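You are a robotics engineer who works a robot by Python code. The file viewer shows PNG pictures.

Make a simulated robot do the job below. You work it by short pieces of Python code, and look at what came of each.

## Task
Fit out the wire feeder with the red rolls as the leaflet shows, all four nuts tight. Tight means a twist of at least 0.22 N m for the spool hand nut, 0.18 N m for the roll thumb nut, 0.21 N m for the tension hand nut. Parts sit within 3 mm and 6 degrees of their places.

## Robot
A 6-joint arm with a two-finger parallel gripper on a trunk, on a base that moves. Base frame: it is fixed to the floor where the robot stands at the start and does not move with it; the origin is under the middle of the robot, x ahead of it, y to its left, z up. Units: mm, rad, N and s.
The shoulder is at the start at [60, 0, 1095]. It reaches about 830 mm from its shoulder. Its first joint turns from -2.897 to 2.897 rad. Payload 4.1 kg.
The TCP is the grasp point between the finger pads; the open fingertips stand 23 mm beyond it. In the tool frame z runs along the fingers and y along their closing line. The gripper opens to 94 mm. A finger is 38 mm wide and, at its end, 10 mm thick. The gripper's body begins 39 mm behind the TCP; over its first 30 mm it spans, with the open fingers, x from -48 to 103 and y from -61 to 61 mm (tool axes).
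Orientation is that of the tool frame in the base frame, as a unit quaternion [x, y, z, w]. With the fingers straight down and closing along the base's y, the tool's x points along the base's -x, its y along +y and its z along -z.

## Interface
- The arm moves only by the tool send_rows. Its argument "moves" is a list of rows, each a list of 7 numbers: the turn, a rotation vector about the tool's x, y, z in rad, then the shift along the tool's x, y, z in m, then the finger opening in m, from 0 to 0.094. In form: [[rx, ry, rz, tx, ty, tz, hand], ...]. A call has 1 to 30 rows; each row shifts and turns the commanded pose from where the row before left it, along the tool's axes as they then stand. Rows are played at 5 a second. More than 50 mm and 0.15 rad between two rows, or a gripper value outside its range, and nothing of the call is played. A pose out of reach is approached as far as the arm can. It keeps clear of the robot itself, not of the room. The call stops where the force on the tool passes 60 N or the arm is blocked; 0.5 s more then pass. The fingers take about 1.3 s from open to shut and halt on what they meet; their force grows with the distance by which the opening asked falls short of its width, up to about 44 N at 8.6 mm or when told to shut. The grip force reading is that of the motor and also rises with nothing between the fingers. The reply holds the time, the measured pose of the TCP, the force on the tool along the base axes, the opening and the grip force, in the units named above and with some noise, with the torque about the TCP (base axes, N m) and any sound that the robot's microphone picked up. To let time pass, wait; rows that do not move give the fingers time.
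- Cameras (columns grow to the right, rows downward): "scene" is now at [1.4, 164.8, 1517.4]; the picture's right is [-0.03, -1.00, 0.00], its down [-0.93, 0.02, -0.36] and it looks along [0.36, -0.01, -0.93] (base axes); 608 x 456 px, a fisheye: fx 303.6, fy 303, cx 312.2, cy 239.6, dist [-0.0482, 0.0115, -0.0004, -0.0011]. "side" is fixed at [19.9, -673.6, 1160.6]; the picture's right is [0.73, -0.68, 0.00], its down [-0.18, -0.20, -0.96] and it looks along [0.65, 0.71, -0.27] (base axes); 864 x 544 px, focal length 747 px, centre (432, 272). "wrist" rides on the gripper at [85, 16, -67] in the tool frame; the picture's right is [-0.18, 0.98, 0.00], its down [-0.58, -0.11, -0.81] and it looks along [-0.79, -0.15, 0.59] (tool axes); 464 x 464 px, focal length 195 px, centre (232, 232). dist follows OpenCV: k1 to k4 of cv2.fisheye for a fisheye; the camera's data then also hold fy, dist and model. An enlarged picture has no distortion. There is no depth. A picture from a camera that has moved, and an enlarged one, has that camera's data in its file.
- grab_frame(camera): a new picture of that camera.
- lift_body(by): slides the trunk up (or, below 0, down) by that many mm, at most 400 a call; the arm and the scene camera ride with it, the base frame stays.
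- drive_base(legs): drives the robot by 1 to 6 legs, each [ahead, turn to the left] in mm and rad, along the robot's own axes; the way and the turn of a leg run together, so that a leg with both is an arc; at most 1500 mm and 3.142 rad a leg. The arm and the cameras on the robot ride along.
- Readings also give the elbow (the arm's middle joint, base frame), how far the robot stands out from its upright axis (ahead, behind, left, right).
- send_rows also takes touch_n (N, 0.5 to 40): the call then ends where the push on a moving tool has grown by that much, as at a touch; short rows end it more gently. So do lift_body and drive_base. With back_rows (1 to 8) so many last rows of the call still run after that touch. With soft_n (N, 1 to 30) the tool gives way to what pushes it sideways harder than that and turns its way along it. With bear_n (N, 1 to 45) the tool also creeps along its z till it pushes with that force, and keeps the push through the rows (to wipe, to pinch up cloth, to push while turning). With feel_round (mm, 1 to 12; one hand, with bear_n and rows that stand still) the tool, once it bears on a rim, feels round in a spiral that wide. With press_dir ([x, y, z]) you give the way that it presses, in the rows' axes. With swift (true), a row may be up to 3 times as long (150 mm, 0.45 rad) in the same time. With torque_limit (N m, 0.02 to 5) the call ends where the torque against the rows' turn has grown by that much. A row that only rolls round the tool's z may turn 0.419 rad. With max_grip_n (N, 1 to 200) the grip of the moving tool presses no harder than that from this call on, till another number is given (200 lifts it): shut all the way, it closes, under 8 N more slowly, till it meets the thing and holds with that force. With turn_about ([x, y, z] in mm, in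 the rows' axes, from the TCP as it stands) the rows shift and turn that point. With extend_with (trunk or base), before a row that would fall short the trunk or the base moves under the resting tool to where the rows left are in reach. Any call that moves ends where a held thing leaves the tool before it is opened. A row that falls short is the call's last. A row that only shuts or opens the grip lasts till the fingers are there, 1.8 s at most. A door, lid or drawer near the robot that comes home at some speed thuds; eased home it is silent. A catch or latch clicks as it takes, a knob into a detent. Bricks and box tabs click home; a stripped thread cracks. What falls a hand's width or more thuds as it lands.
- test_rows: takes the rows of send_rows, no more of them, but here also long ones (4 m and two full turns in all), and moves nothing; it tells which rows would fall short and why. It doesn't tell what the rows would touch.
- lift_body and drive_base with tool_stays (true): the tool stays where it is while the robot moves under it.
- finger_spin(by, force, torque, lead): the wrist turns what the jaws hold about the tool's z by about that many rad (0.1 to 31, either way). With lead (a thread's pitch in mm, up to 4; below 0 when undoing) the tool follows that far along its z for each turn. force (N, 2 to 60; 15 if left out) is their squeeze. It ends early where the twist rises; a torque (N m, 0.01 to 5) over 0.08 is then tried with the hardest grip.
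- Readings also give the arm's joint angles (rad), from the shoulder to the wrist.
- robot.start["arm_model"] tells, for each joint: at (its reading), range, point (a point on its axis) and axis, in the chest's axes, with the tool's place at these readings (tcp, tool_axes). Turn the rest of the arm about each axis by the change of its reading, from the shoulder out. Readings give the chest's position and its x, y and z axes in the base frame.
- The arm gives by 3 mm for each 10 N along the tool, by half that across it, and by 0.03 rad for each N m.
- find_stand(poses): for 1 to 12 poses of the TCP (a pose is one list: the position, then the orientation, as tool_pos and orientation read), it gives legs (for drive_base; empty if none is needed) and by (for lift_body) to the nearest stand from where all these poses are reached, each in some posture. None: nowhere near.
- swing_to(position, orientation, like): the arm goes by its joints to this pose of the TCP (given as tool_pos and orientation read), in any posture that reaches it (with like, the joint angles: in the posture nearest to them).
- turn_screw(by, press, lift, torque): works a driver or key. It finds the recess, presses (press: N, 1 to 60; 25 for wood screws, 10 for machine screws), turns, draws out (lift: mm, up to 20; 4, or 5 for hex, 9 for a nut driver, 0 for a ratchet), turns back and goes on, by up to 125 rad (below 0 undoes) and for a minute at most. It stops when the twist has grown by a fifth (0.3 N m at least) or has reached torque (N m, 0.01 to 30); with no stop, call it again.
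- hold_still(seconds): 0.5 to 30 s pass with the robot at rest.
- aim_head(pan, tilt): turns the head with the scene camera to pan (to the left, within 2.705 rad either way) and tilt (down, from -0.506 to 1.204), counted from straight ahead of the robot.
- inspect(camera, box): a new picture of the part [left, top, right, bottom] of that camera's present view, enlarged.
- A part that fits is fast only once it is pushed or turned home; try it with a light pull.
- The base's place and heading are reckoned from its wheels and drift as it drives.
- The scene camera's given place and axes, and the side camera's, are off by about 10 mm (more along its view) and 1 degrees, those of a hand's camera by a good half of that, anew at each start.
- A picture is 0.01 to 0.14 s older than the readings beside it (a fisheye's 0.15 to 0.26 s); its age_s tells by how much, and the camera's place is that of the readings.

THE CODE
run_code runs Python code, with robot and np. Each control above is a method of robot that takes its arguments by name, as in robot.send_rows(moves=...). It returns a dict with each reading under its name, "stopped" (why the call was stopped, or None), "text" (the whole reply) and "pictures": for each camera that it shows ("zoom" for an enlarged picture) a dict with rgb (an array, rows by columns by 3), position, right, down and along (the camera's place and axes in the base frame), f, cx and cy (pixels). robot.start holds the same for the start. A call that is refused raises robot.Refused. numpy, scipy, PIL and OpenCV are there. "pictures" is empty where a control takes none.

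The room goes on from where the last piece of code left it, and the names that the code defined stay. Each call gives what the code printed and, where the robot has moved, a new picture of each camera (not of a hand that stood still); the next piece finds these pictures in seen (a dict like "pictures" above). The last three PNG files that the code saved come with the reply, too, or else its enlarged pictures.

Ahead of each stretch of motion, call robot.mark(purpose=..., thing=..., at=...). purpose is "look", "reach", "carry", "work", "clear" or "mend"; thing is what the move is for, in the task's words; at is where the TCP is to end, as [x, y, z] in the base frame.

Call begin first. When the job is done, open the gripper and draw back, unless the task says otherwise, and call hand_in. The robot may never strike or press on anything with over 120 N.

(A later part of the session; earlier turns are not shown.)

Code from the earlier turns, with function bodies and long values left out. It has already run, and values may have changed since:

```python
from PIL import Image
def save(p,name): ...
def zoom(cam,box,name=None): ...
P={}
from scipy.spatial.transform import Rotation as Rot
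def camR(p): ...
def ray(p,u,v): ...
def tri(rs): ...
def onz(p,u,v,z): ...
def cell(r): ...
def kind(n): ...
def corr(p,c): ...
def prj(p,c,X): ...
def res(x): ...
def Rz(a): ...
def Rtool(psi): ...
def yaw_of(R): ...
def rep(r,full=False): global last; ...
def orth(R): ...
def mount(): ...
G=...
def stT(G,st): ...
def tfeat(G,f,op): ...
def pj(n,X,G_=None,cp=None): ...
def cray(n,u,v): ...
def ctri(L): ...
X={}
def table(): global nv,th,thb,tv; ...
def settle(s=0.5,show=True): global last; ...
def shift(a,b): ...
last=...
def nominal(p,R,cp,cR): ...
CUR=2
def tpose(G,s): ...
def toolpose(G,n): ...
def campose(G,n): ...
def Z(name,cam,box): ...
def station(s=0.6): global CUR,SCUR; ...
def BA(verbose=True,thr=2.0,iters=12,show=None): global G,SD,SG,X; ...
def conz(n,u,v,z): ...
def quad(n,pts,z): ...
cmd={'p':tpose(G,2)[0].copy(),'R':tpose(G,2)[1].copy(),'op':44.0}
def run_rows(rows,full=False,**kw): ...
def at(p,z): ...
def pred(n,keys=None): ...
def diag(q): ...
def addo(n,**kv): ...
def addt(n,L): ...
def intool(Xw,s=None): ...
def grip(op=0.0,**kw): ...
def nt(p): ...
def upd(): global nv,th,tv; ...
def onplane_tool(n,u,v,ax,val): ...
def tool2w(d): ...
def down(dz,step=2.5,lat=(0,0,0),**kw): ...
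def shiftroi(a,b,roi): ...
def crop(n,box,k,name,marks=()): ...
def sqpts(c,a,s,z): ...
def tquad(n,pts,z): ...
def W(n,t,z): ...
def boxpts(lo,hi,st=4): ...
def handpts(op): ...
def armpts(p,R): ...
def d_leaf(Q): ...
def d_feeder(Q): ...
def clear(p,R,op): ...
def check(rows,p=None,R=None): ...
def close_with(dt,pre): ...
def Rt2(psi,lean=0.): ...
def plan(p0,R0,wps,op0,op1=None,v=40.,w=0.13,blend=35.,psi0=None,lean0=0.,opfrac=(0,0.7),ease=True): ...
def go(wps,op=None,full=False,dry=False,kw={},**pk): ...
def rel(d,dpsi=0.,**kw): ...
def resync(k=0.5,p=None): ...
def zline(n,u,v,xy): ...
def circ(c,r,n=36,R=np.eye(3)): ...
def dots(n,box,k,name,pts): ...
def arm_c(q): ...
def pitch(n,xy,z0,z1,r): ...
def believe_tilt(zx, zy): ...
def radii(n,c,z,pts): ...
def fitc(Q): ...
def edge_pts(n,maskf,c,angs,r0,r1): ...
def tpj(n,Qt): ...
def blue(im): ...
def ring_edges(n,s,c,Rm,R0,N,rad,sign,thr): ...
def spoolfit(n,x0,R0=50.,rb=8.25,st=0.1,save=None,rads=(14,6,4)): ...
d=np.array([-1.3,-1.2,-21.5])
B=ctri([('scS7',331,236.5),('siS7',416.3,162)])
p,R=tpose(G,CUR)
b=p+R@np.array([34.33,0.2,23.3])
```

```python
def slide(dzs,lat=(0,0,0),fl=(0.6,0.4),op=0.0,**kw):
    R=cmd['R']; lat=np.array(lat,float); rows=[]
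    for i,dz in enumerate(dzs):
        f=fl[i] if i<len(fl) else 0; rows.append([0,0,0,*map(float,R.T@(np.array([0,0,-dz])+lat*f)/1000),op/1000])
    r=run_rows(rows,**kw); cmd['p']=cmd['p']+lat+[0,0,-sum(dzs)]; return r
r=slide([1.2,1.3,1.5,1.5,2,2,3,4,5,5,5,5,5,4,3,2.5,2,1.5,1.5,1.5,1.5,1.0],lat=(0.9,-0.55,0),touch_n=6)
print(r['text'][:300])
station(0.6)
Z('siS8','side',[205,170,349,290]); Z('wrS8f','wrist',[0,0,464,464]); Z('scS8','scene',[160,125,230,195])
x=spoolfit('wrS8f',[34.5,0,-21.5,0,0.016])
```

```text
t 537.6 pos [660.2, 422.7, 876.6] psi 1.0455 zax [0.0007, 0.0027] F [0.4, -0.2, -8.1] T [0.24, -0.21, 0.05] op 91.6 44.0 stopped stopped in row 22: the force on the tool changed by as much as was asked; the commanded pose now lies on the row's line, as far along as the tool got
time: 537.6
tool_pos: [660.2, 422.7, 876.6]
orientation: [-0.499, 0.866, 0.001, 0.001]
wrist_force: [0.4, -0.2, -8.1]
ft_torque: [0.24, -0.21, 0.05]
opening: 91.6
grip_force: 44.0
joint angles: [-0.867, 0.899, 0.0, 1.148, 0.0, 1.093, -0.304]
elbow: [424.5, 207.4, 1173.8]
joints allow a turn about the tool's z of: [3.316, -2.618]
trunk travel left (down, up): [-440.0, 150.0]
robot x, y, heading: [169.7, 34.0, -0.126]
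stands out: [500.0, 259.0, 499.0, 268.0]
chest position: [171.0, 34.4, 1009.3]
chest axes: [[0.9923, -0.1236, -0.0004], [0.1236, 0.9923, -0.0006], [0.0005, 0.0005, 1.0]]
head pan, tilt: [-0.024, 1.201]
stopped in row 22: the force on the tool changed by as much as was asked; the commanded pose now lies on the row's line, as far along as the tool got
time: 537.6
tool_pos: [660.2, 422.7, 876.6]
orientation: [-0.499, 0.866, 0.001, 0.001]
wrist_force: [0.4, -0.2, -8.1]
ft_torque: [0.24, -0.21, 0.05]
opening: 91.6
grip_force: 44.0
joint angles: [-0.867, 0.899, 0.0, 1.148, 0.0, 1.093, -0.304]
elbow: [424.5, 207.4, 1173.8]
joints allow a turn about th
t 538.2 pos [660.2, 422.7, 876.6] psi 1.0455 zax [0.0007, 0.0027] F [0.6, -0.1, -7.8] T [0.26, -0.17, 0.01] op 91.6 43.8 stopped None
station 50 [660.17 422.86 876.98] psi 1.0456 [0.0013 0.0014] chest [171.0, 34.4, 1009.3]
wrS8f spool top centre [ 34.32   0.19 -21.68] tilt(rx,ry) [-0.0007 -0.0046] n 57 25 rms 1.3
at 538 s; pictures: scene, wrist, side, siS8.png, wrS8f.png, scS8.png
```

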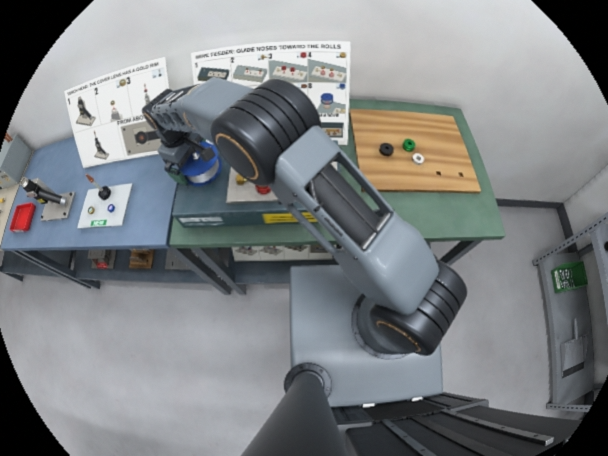

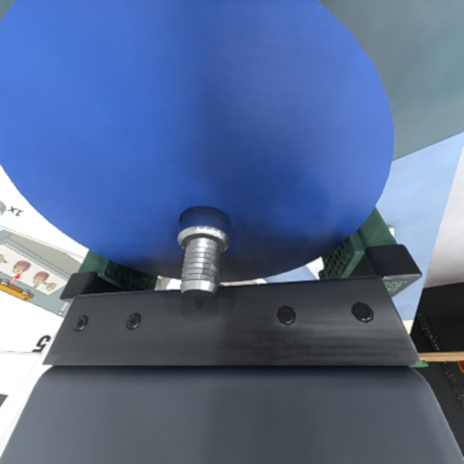

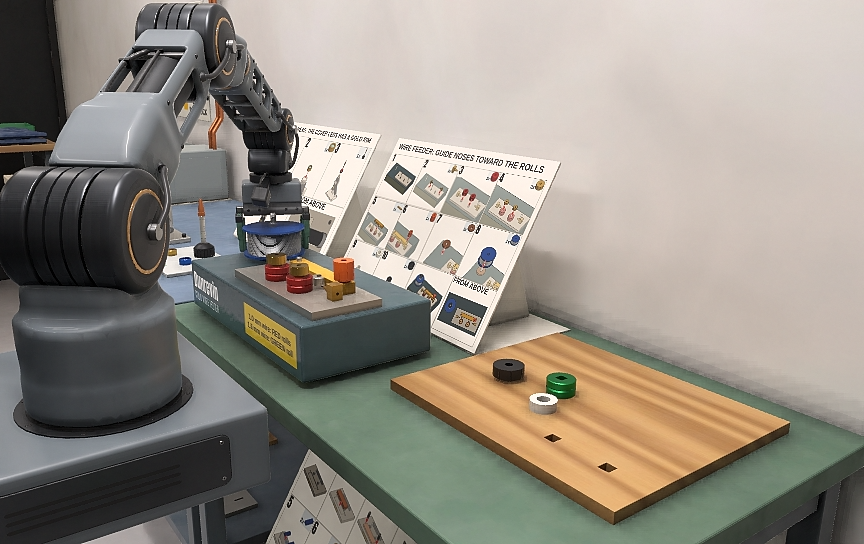

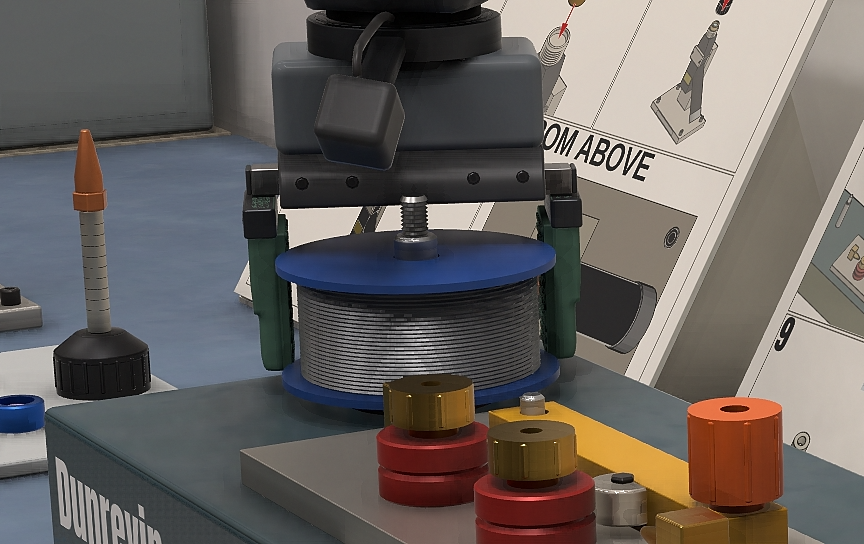

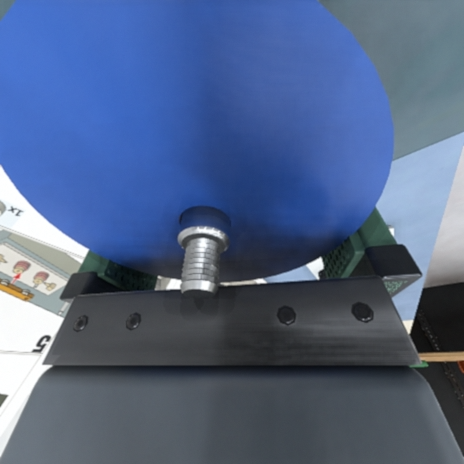

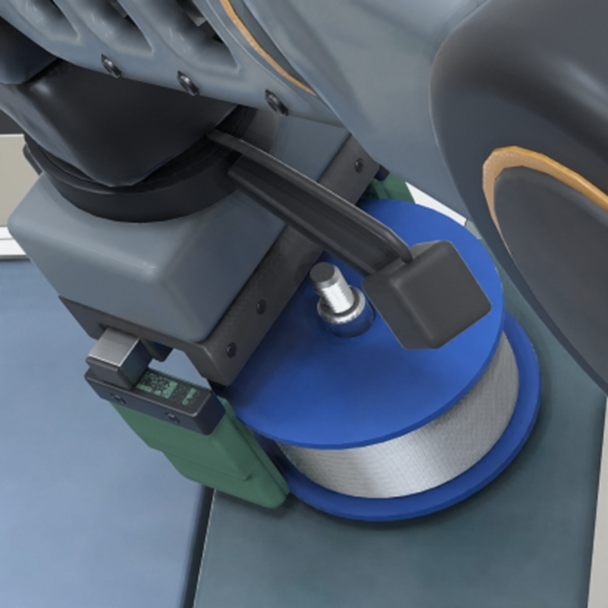

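```python
r=run_rows([[0,0,0,0,0,0.0012,0.0],[0,0,0,0,0,0.001,0.0],[0,0,0,0,0,0,0.0]])
print(last['wrist_force'])
robot.mark(purpose='clear',thing='blue spool',at=[666,433,955])
rows=[[0,0,0,0,0,0,0.094],[0,0,0,-0.004,0,0,0.094],[0,0,0,-0.005,0,-0.003,0.094],[0,0,0,-0.002,0,-0.012,0.094],[0,0,0,0,0,-0.024,0.094],[0,0,0,0,0,-0.026,0.094],[0,0,0,0,0,-0.013,0.094]]
r=run_rows(rows)
station()
Z('siS9','side',[205,150,349,270]); Z('wrS9f','wrist',[0,0,464,464]); Z('scS9','scene',[160,125,230,195])
print(intool(at(X['spin_top'],899.3)))
x=spoolfit('wrS9f',np.r_[intool(at(X['spin_top'],899.3)),0,0],st=1e-5)
p,R=tpose(G,CUR); print(p+R@x[:3])
```

```text
t 538.9 pos [660.3, 422.7, 876.6] psi 1.0455 zax [0.0, 0.0] F [-0.3, 0.3, -6.0] T [0.24, -0.15, 0.01] op 91.6 43.9 stopped None
[-0.3, 0.3, -6.0]
t 542.4 pos [665.5, 431.1, 953.4] psi 1.0455 zax [0.0, 0.0] F [0.7, 0.5, -0.2] T [0.01, 0.01, 0.04] op 94.0 0.0 stopped None
t 543.0 pos [665.5, 431.4, 953.1] psi 1.0455 zax [0.0, 0.0] F [0.2, 0.8, -0.3] T [-0.01, 0.02, 0.01] op 94.0 0.1 stopped None
station 51 [664.99 431.36 952.3 ] psi 1.0454 [0.     0.0001] chest [170.4, 34.8, 1009.9]
[44.0391 -0.4434 52.9997]
wrS9f spool top centre [43.01 -0.3  53.91] tilt(rx,ry) [ 0. -0.] n 85 17 rms 33.3
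[645.5398 395.4581 898.3942]
at 543 s; pictures: scene, wrist, side, siS9.png, wrS9f.png, scS9.png
```

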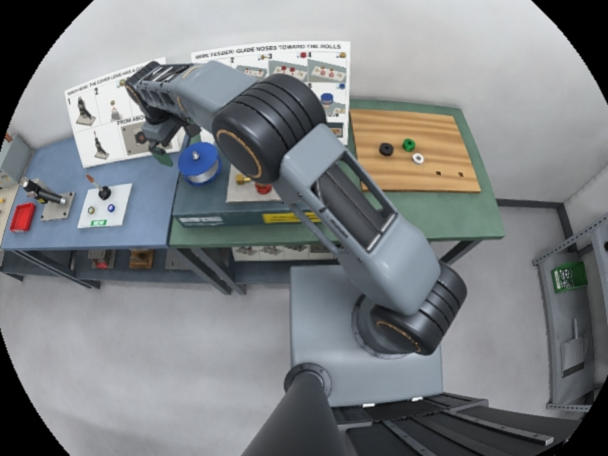

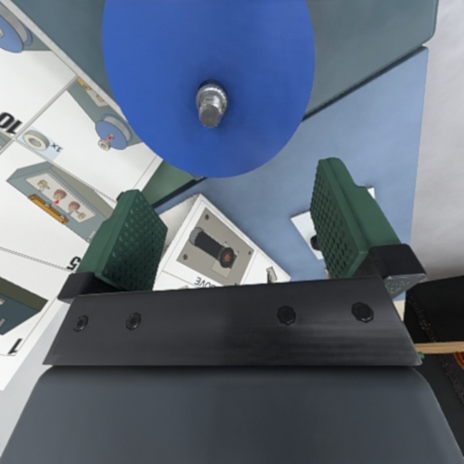

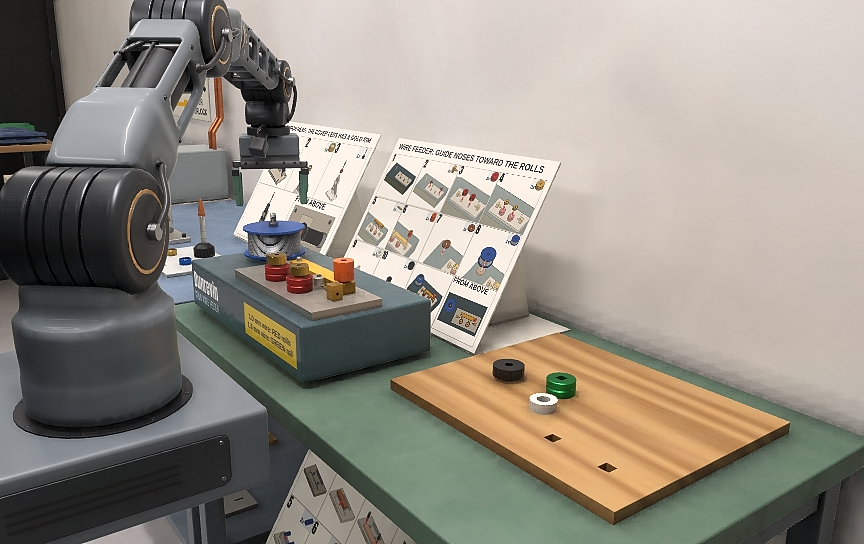

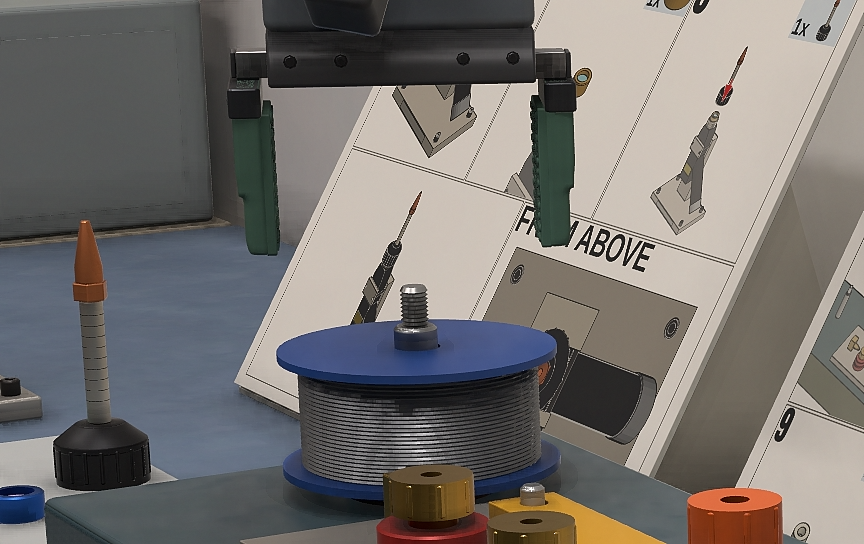

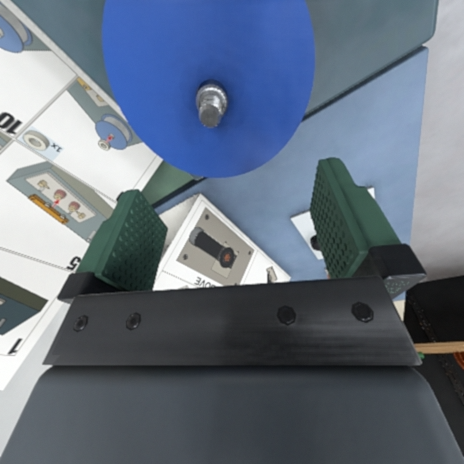

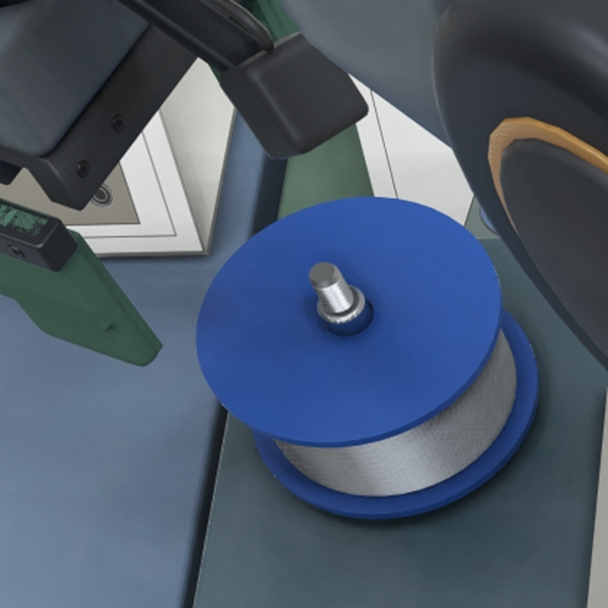

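```python
Z('wrS9','wrist',[170,60,250,140]); Z('siS9b','side',[228,200,318,257])
for n in ['wrS9','siS9','scS9','siS9b']: pred(n,['spin_top'])
dots('siS9b',(0,0,864,544),1,'ov.png',np.vstack([circ(at(X['spin_top'],899.2),50,72),circ(at(X['spin_top'],854.1),50,72)]))
```

```text
wrS9 spin_top (219.9,323.7)
siS9 spin_top (413.4,286.7); ('rs', 1, -2) (511.1,56.5); ('rs', 1, -1) (461.4,57.4); ('rs', 1, 1) (339.1,59.6); ('rs', 1, 2) (288.3,60.5); ('pc', 1, -1) (540.7,245.9); ('pc', 1, 1) (275.5,254.0); ('pc', -1, -1) (534.6,228.7); ('pc', -1, 1) (276.7,236.2)
scS9 spin_top (323.7,273.5); ('rs', 1, -1) (198.0,14.7); ('rs', 1, 1) (115.4,123.3); ('rs', 1, 2) (80.0,169.7); ('fs', 1, 1) (13.4,252.0); ('pc', 1, -1) (320.2,123.4); ('pc', 1, 1) (161.4,347.0); ('pc', -1, -1) (221.1,90.8); ('pc', -1, 1) (58.1,310.7)
siS9b spin_top (430.9,126.4); ('pc', 1, -1) (698.9,40.6); ('pc', 1, 1) (140.6,57.4); ('pc', -1, -1) (686.2,4.3); ('pc', -1, 1) (143.1,20.0)
at 543 s; pictures: wrS9.png, siS9b.png, ov.png
```

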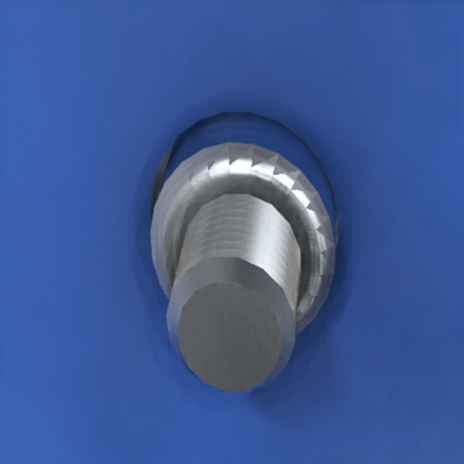

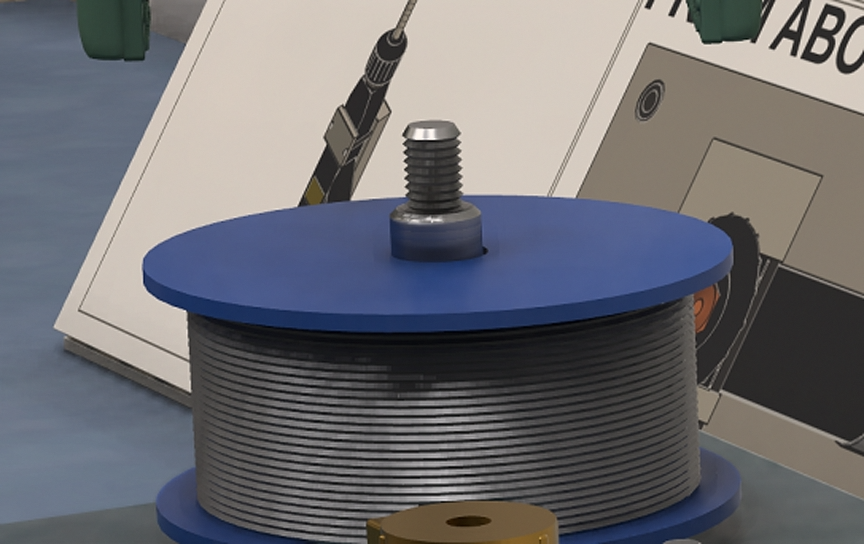

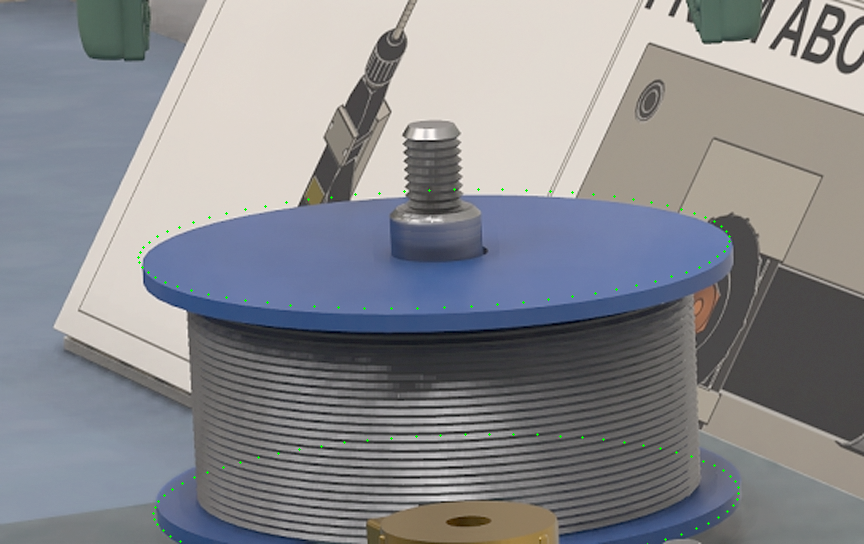

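```python
addo('wrS9',spin_top=(229.5,337)); addo('scS9',spin_top=(323.5,274))
addt('siS9',[(('rs',1,-2),513,58),(('rs',1,-1),463,58.7),(('rs',1,1),341,60.7),(('rs',1,2),290,61.7)])
addt('scS9',[(('rs',1,1),118,123),(('rs',1,2),82.5,169.5),(('fs',1,1),16,251.5)])
BA(show=['T51','st2'],thr=3.2); upd()
resync(1.0); print(cmd)
psi=0.55
pg=at(X['white'],799.0)
wps=[(W(630,330,958),0.95),(W(655,60,945),0.68),(at(pg,862),0.55),(at(pg,807),0.55)]
rows=go(wps,op=46,dry=True,blend=60)
p=cmd['p'].copy();R=cmd['R'].copy()
for r_ in rows:
    p=p+R@np.array(r_[3:6])*1000; R=R@Rot.from_rotvec(r_[:3]).as_matrix(); print(nt(p+R@np.array([0,0,23.])).round(0),round(r_[6]*1000),end=' ')
print(nt(X['white']),nt(X['green']),nt(X['black']))
```

```text
it 3 rms 0.5596224139073954 407
st2 [3.1149, 0.2895, 0.0022] +- [0.3324, 0.4072, 0.0006]
T51 [0.1371, -0.6263, -0.3273, -0.0004, 0.0007, -0.0004] +- [0.3176, 0.3068, 0.2187, 0.0011, 0.0011, 0.0012]
cam in tool [ 80.53  18.25 -60.7 ]
('spin_top', 'sc2_f1') [-0.9, -2.0] 3.4
th -0.1203 tool [666.97 432.15 951.98] psi 1.0472 zax [-0.0007 -0.0002] cmd [661.33 422.16 876.  ] 1.0500
{'p': array([666.9651, 432.1486, 951.9776]), 'R': array([[-0.5   , -0.866 , -0.0007],
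       [-0.866 ,  0.5   , -0.0002],
       [ 0.0006,  0.0005, -1.    ]]), 'op': 94, 'psi': np.float64(1.0472204890164614), 'lean': 0.0}
19 {'body': (119.4, 11), 'box': (120.3, 12), 'cam': (155.9, 9), 'fing': (75.2, 11), 'flange': (157.3, 12), 'joint': (178.5, 13), 'link': (151.9, 13)}
every row is in reach
[612. 495. 929.] 90 [615. 466. 930.] 87 [619. 427. 932.] 83 [624. 388. 933.] 80 [628. 349. 934.] 76 [632. 310. 933.] 72 [635. 271. 932.] 69 [639. 232. 930.] 65 [643. 193. 928.] 62 [646. 154. 927.] 58 [650. 115. 925.] 54 [653.  76. 919.] 51 [656.  38. 908.] 47 [658.   3. 892.] 46 [660. -32. 874.] 46 [662. -66. 854.] 46 [664. -94. 827.] 46 [664. -98. 798.] 46 [664. -98. 784.] 46 [664.27 -97.57 786.07] [711.85 -79.1  794.08] [691.12  -7.41 792.02]
at 543 s; pictures: scene, wrist, side
```

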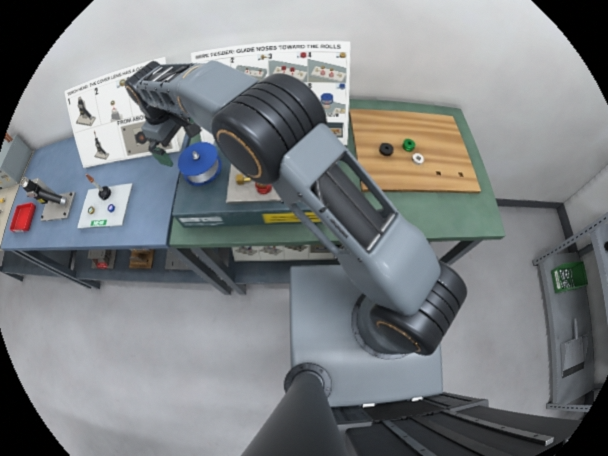

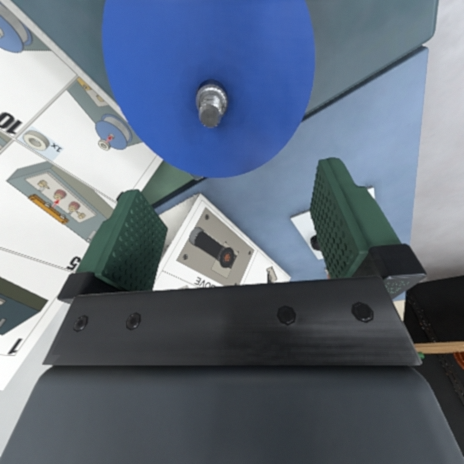

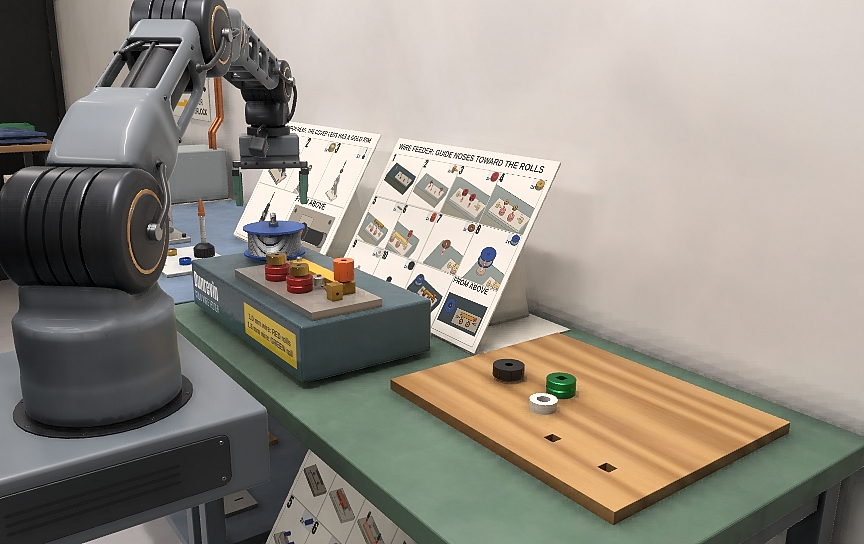

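```python
robot.mark(purpose='reach',thing='white spacer',at=[644,-178,799])
wps=[(W(625,380,964),0.98),(W(655,60,948),0.68),(at(pg,868),0.55),(at(pg,820),0.55)]
go(wps,op=46,blend=60)
station()
Z('siP1','side',[480,300,624,420]); Z('wrP1','wrist',[150,80,320,250])
for n in ['siP1','wrP1']: pred(n,['white','green','black'])
print(intool(X['white']))
```

```text
t 547.3 pos [647.3, -177.7, 816.7] psi 0.5492 zax [-0.0016, 0.0058] F [0.0, 0.1, 0.1] T [0.01, 0.0, -0.02] op 45.8 0.0 stopped None
t 547.9 pos [647.3, -177.5, 816.9] psi 0.5492 zax [-0.0016, 0.0058] F [-0.5, 0.2, 0.1] T [-0.04, -0.01, 0.01] op 45.8 0.0 stopped None
station 52 [ 647.95 -177.06  817.8 ] psi 0.5491 [-0.0008  0.0053] chest [170.4, 34.7, 1009.9]
siP1 white (393.7,449.2); green (475.2,353.3); black (236.5,292.6); ('rs', 1, -2) (568.2,202.9); ('rs', 1, -1) (493.3,194.9); ('rs', 1, 1) (314.5,175.7); ('rs', 1, 2) (242.4,168.0); ('fs', 1, -1) (564.3,238.7); ('fs', -1, -1) (570.6,210.4); ('pc', 1, -1) (487.2,454.9); ('pc', 1, 1) (296.7,430.9); ('pc', -1, -1) (501.9,394.6); ('pc', -1, 1) (318.7,372.3); ('led',) (621.1,74.6)
wrP1 white (217.0,289.5); green (199.9,444.5)
[ 3.4032  0.8665 31.7285]
at 548 s; pictures: scene, wrist, side, siP1.png, wrP1.png
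```

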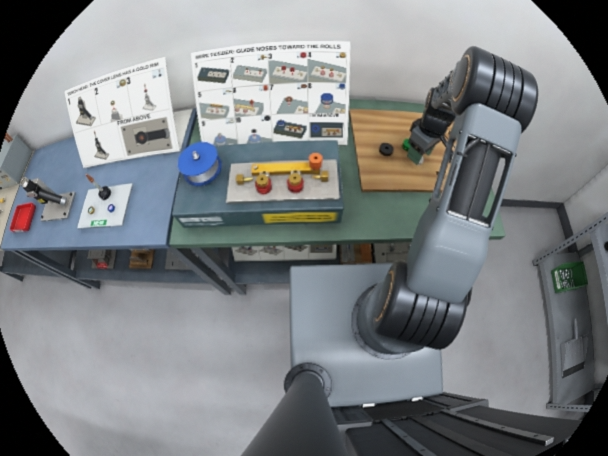

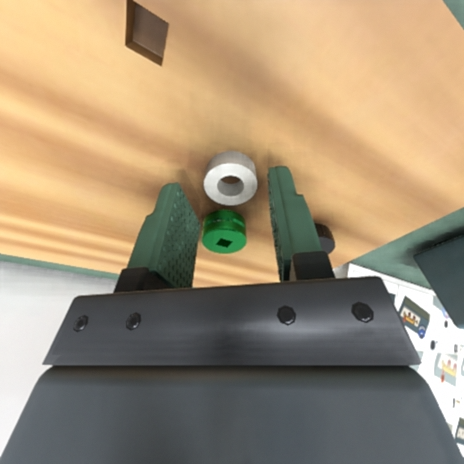

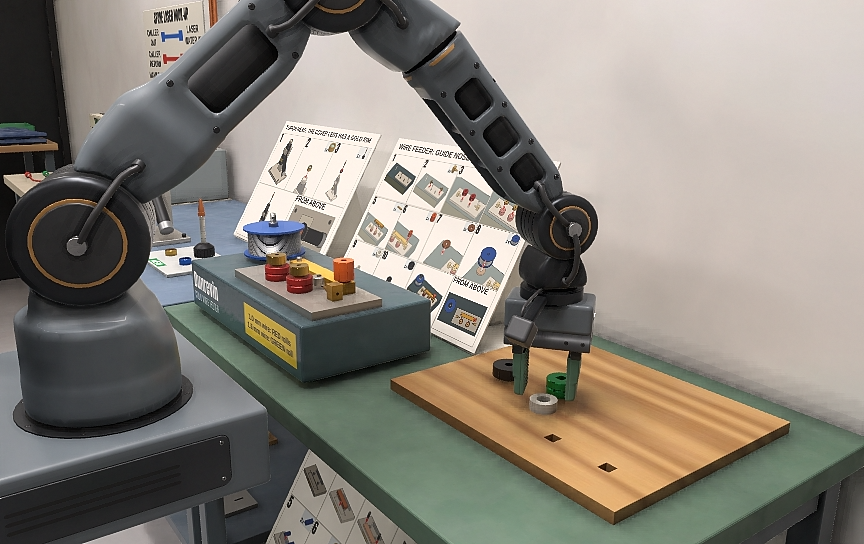

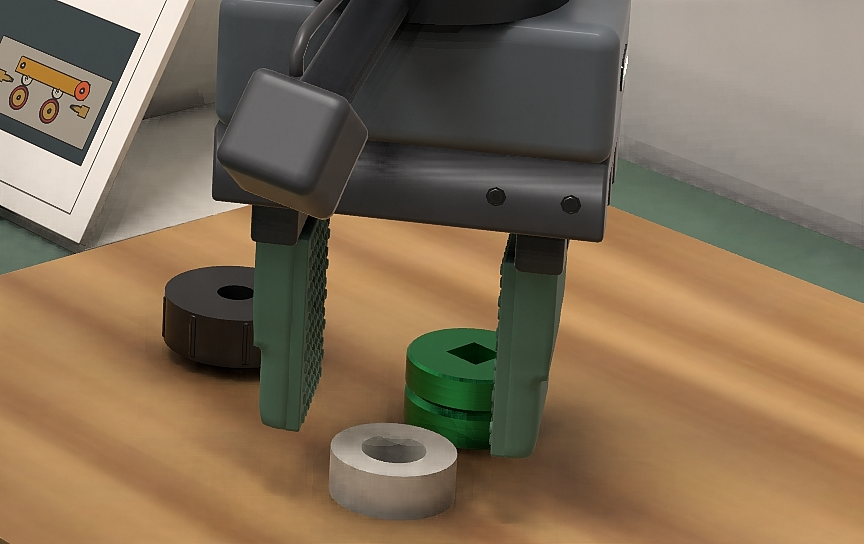

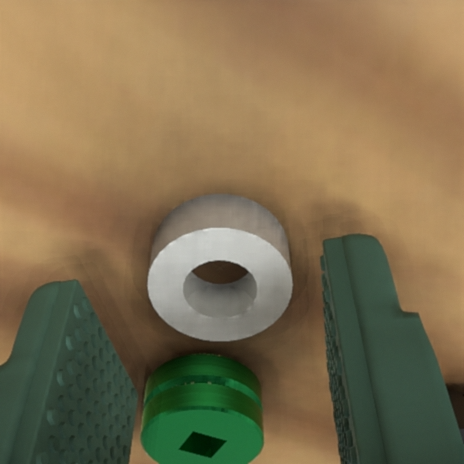

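```python
addo('wrP1',white=(220.2,290.2),green=diag([(193,431),(227,440),(212.5,457),(178,447.5)]))
addo('siP1',white=(394,449),black=(236,292.5))
addt('siP1',[(('rs',1,-2),570.5,204),(('rs',1,-1),496,196)])
BA(show=['T52'],thr=3.2); upd(); print(intool(X['white']),X['white'])
p,R=tpose(G,CUR)
d=at(X['white'],798.6)-p; print(d)
believe_tilt(-0.001,0.004)
go([(cmd['p']+d*[1,1,0.45],0.55),(cmd['p']+d,0.55)],v=7,blend=4,op=40)
grip(0.0,max_grip_n=20)
station()
Z('siP2','side',[480,310,624,430]); Z('wrP2','wrist',[170,140,290,260])
for n in ['siP2','wrP2']: pred(n,['white','green','black'])
print(intool(X['white']))
```

```text
it 3 rms 0.5587734021915762 413
T52 [0.169, -0.5759, -0.0548, 0.0001, -0.0004, -0.0002] +- [0.3823, 0.3007, 0.2584, 0.0011, 0.0011, 0.0012]
cam in tool [ 80.53  18.25 -60.7 ]
('spin_top', 'sc2_f1') [-0.9, -2.0] 3.4
th -0.1203 tool [ 651.32 -176.33  817.75] psi 0.5512 zax [-0.0004  0.0055] cmd [ 647.77 -176.56  820.  ] 0.5500
[ 3.2065  1.5225 31.6548] [ 647.7797 -176.5429  786.0899]
[ -3.5405  -0.2094 -19.145 ]
t 550.1 pos [642.5, -177.3, 797.9] psi 0.5492 zax [0.0063, -0.0003] F [-0.5, 0.5, 0.5] T [-0.01, -0.02, 0.0] op 40.1 0.1 stopped None
t 551.2 pos [643.3, -176.2, 796.3] psi 0.5486 zax [0.0044, -0.0008] F [-0.5, -0.2, -0.2] T [0.01, -0.01, -0.01] op 31.0 17.4 stopped None
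time: 551.2
tool_pos: [643.3, -176.2, 796.3]
orientation: [-0.271, 0.963, -0.001, 0.002]
wrist_force: [-0.5, -0.2, -0.2]
mean force: [0.16, -0.08, -0.19]
ft_torque: [0.01, -0.01, -0.01]
opening: 31.0
grip_force: 17.4
joint angles: [0.337, 0.707, 0.0, 1.798, 0.005, 0.63, -1.016]
elbow: [432.6, -73.8, 1224.9]
joints allow a turn about the tool's z of: [4.014, -1.92]
trunk travel left (down, up): [-440.0, 150.0]
robot x, y, heading: [169.7, 34.0, -0.126]
stands out: [548.0, 259.0, 276.0, 268.0]
chest position: [170.4, 34.7, 1009.9]
chest axes: [[0.9923, -0.1236, 0.0], [0.1236, 0.9923, 0.0], [0.0, 0.0, 1.0]]
head pan, tilt: [-0.024, 1.201]
t 551.8 pos [643.3, -176.4, 796.3] psi 0.5492 zax [0.0096, 0.0027] F [-0.8, -0.4, 1.0] T [-0.03, 0.0, 0.0] op 31.0 17.1 stopped None
station 53 [ 644.15 -176.32  796.96] psi 0.5493 [0.0082 0.0018] chest [170.4, 34.7, 1009.9]
siP2 white (393.8,403.7); green (475.2,308.0); black (236.4,247.2); ('rs', 1, -2) (549.4,241.6); ('rs', 1, -1) (474.9,233.7); ('rs', 1, 1) (297.0,214.8); ('rs', 1, 2) (225.2,207.2); ('fs', 1, -1) (516.1,271.6); ('fs', -1, -1) (523.4,241.3); ('pc', 1, -1) (442.0,485.8); ('pc', 1, 1) (311.4,469.4); ('pc', -1, -1) (458.3,422.0); ('pc', -1, 1) (332.8,406.9); ('led',) (601.5,112.4)
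wrP2 white (216.1,292.6)
[ 0.5112 -1.4888 10.8713]
at 552 s; pictures: scene, wrist, side, siP2.png, wrP2.png
```

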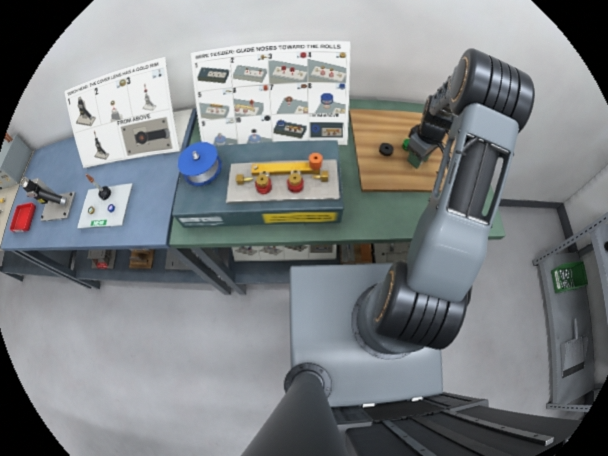

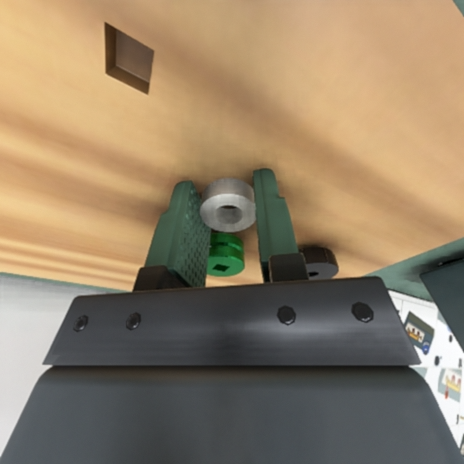

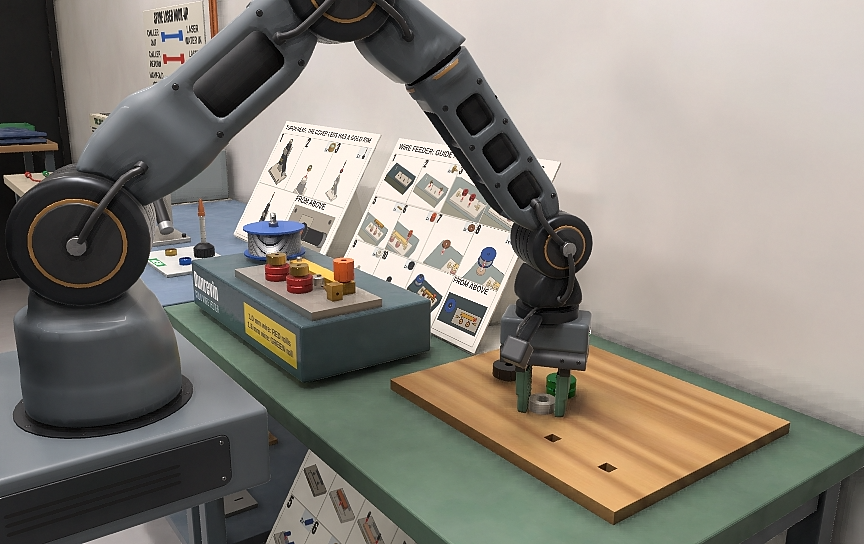

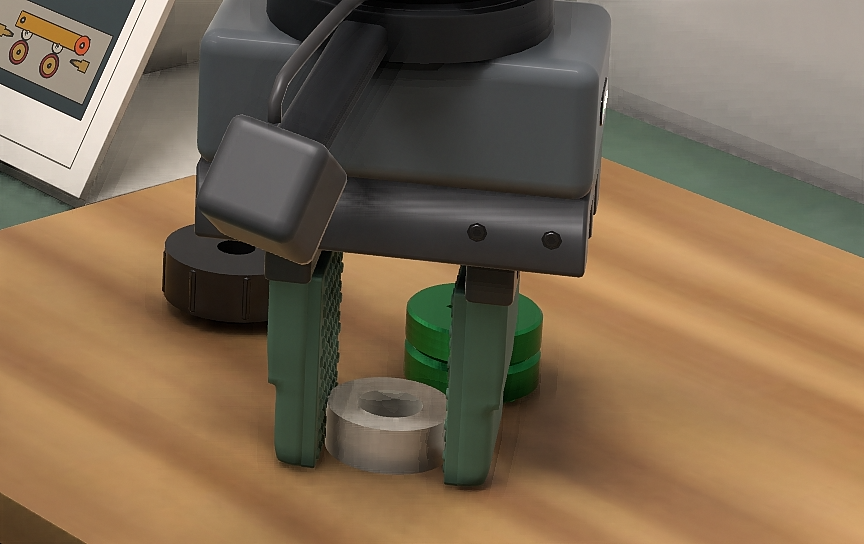

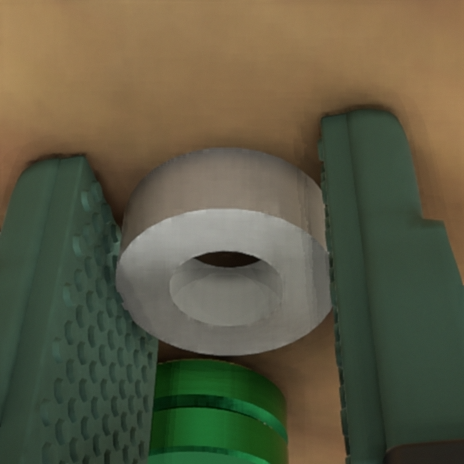

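```python
addt('siP2',[(('rs',1,-2),551.5,240),(('rs',1,-1),477,232)])
BA(show=['T53'],thr=3.5); upd()
zt=intool(X['white'])[2]; print(intool(X['white']))
for z in (zt,zt+0.5):
    c,r=fitc([onplane_tool('wrP2',u,v,2,z) for u,v in [(169.5,288),(226,251),(284,289),(228,326.5)]]); print(c,r)
    c,r=fitc([onplane_tool('wrP2',u,v,2,z) for u,v in [(116,275),(222,209),(228,355),(150,331),(305,331),(300,228),(145,229)]]); print(c,r)
B=ctri([('wrP2',226.5,290.3),('siP2',390,402.5)]); print(B,intool(B[0]))
sp=intool(B[0])
psi=1.05
cmd['p']=tpose(G,CUR)[0].copy(); believe_tilt(0.004,0.001)
pe=at(X['spin_top'],953)-Rtool(psi)@np.array([sp[0],sp[1],0])
wps=[(at(cmd['p'],850),0.55),(W(655,50,948),0.7),(W(612,380,962),0.98),(pe,psi)]
rows=go(wps,op=0,dry=True,blend=60)
p=cmd['p'].copy();R=cmd['R'].copy()
for r_ in rows:
    p=p+R@np.array(r_[3:6])*1000; R=R@Rot.from_rotvec(r_[:3]).as_matrix(); print(nt(p+R@np.array([0,0,23.5])).round(0),end=' ')
```

```text
it 3 rms 0.5574754475320551 415
T53 [0.3499, -0.2353, 0.3689, -0.0, 0.0001, 0.0] +- [0.5565, 0.439, 0.3298, 0.0012, 0.0012, 0.0012]
cam in tool [ 80.53  18.25 -60.7 ]
th -0.1203 tool [ 647.75 -175.28  797.33] psi 0.5516 zax [0.0081 0.0018] cmd [ 644.23 -176.77  800.85] 0.5500
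[ 0.7264 -1.0544 11.2518]
[ 0.1328 -0.0053 11.2518] 8.23498033612948
[ 0.5227 -0.107  11.2518] 15.634557684213096
[-0.4259 -0.1322 11.7518] 8.292207896959676
[-0.0333 -0.2346 11.7518] 15.743207318384169
(array([ 647.6386, -175.4223,  786.051 ]), [np.float64(0.013489832515345725), np.float64(0.01348983251523302)]) [ 0.2573 -0.0303 11.2772]
19 {'body': (123.8, 7), 'box': (123.3, 6), 'cam': (158.7, 9), 'fing': (81.5, 8), 'flange': (160.5, 6), 'joint': (179.7, 4), 'link': (153.4, 5)}
every row is in reach
[664. -96. 787.] [664. -93. 815.] [662. -69. 843.] [661. -39. 865.] [659.  -8. 886.] [656.  24. 905.] [653.  59. 919.] [649.  96. 926.] [644. 133. 928.] [639. 170. 930.] [635. 207. 931.] [630. 244. 933.] [625. 281. 934.] [620. 319. 936.] [615. 356. 937.] [609. 393. 936.] [602. 429. 934.] [596. 457. 931.] [593. 470. 930.]
at 552 s; pictures: scene, wrist, side
```

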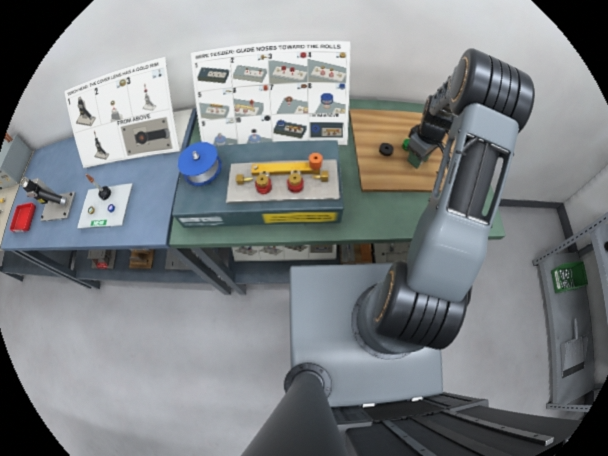

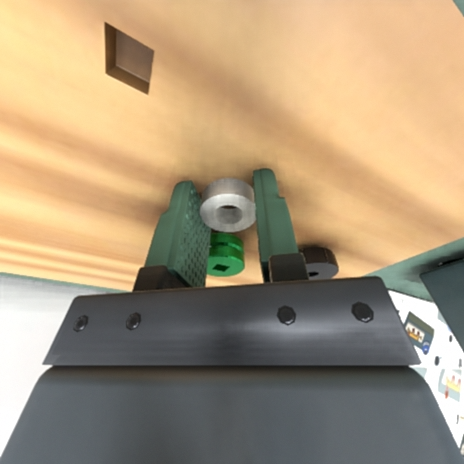

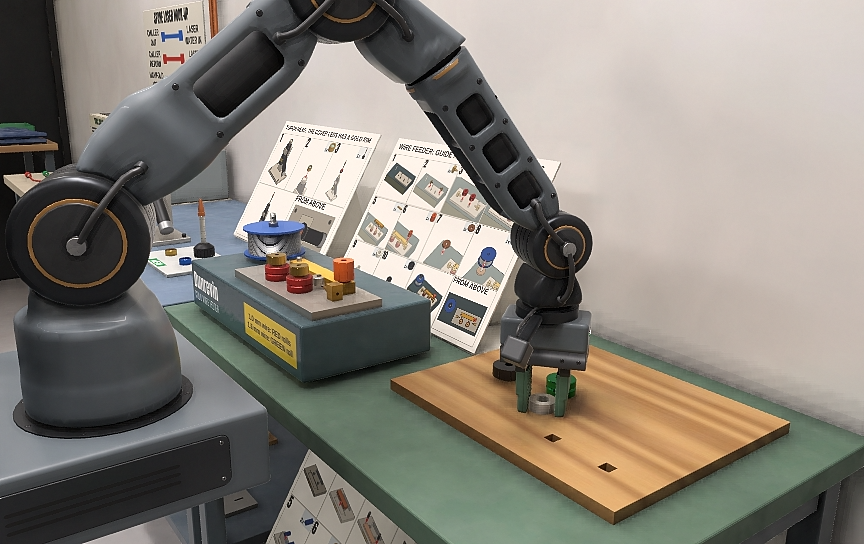

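```python
robot.mark(purpose='carry',thing='white spacer',at=[642,394,922])
go(wps,op=0,blend=60)
station()
Z('siP3','side',[205,150,349,270]); Z('wrP3','wrist',[170,130,290,250]); Z('scP3','scene',[165,125,215,175])
for n in ['siP3','wrP3','scP3']: pred(n,['spin_top'])
print(intool(X['spin_top']))
```

```text
t 556.0 pos [639.1, 393.2, 951.8] psi 1.0544 zax [0.0007, 0.0027] F [-0.1, 0.1, -1.4] T [-0.03, -0.03, 0.01] op 31.0 17.2 stopped None
t 556.6 pos [639.1, 392.8, 952.0] psi 1.0544 zax [0.0025, 0.0037] F [-0.6, 0.4, 0.3] T [-0.01, -0.04, 0.01] op 31.0 17.3 stopped None
station 54 [640.27 393.79 952.19] psi 1.0526 [0.0021 0.0025] chest [170.4, 34.8, 1009.9]
siP3 spin_top (413.4,286.9); ('rs', 1, -2) (511.6,72.9); ('rs', 1, -1) (460.0,73.9); ('rs', 1, 1) (333.3,76.5); ('rs', 1, 2) (280.6,77.6); ('pc', 1, -1) (452.8,271.4); ('pc', 1, 1) (358.9,274.5); ('pc', -1, -1) (448.2,252.4); ('pc', -1, 1) (357.0,255.4)
wrP3 spin_top (213.4,240.7)
scP3 spin_top (365.3,347.9); ('rs', 1, -2) (410.1,52.8); ('rs', 1, -1) (373.7,104.4); ('rs', 1, 1) (281.5,234.8); ('rs', 1, 2) (242.1,290.6); ('fs', 1, 1) (230.7,288.7); ('fs', -1, 1) (159.7,264.9); ('pc', 1, -1) (441.5,310.1); ('pc', 1, 1) (380.8,401.5); ('pc', -1, -1) (321.2,270.2); ('pc', -1, 1) (258.7,360.2)
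[-1.1077 -2.836  31.9137]
at 557 s; pictures: scene, wrist, side, siP3.png, wrP3.png, scP3.png
```

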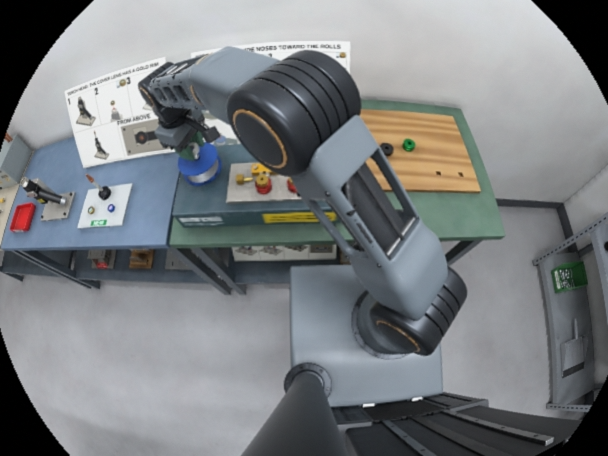

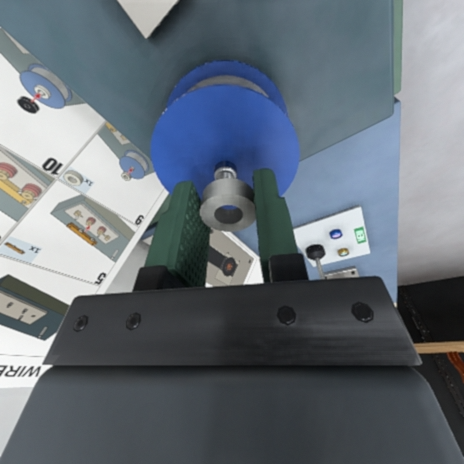

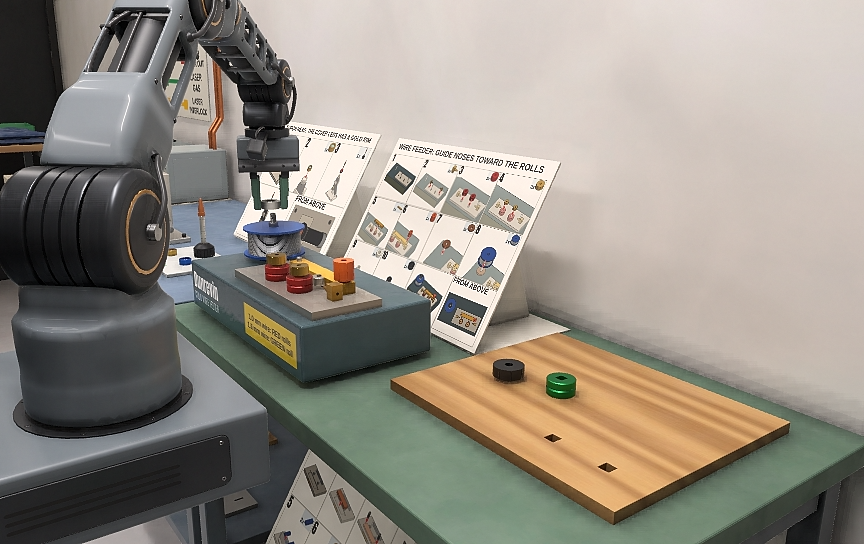

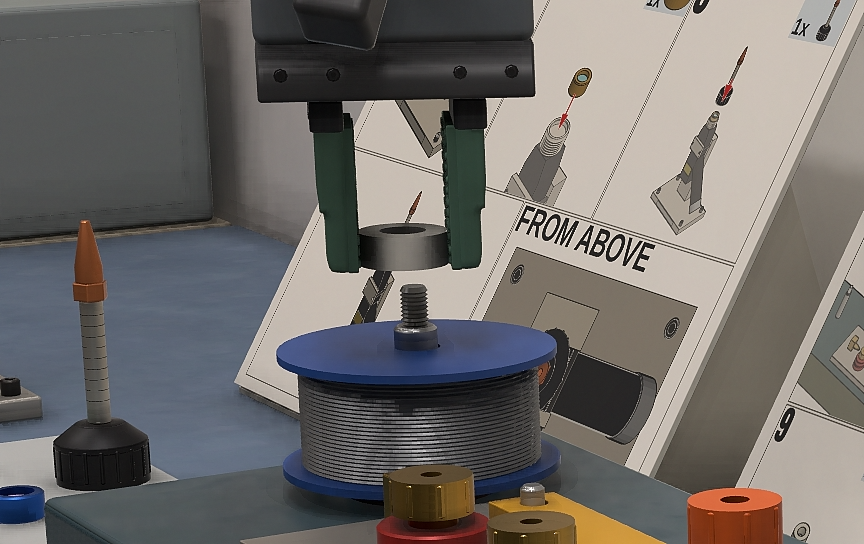

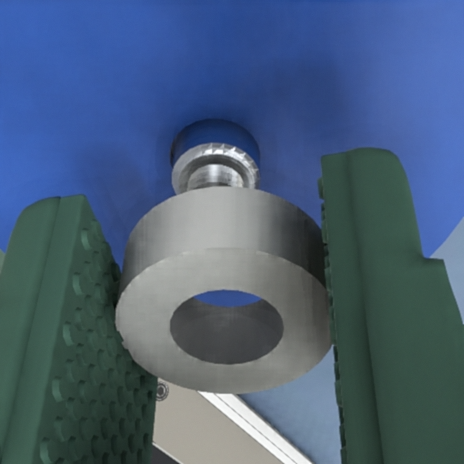

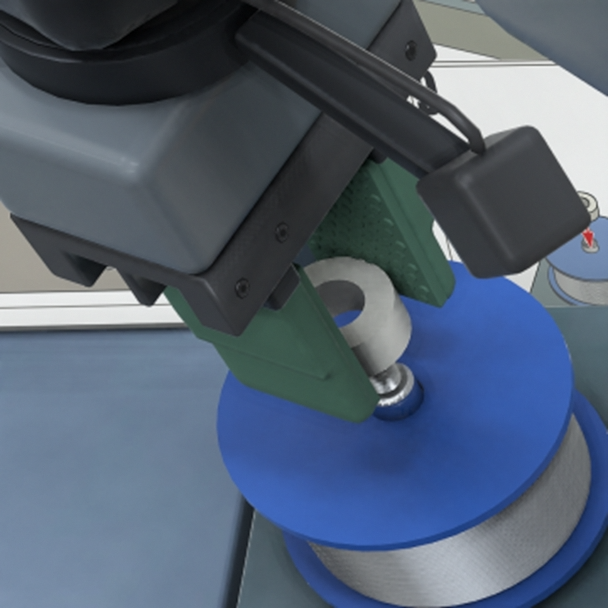

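```python
addt('siP3',[(('rs',1,-2),511.3,71.2),(('rs',1,-1),460,72),(('rs',1,1),333.3,74.7),(('rs',1,2),280.5,75.7)])
addt('scP3',[(('rs',1,1),282,232),(('rs',1,2),242.5,288),(('rs',1,-2),411,50)])
BA(show=['T54'],thr=3.5); upd(); print(intool(X['spin_top']))
dots('wrP3',(140,90,300,250),5,'ov.png',np.vstack([circ(at(X['spin_top'],898.3),7.75,24),circ(at(X['spin_top'],905.0),7.75,24)]))
c,r=fitc([onplane_tool('wrP3',u,v,2,11.28) for u,v in [(169.5,326),(226,289.5),(284,327),(228,364.5)]]); print(c,r)
```

```text
it 3 rms 0.5563274189667631 422
T54 [-0.0852, -0.3672, 0.711, 0.0, 0.0001, -0.0] +- [0.2905, 0.2806, 0.2052, 0.0012, 0.0011, 0.0011]
cam in tool [ 80.52  18.26 -60.7 ]
th -0.1203 tool [642.1  394.65 952.9 ] psi 1.0549 zax [0.002  0.0026] cmd [645.4  394.94 953.  ] 1.0500
[-1.5045 -2.7288 32.6663]
[ 0.1995  0.0083 11.28  ] 8.202228887076062
at 557 s; pictures: ov.png
```

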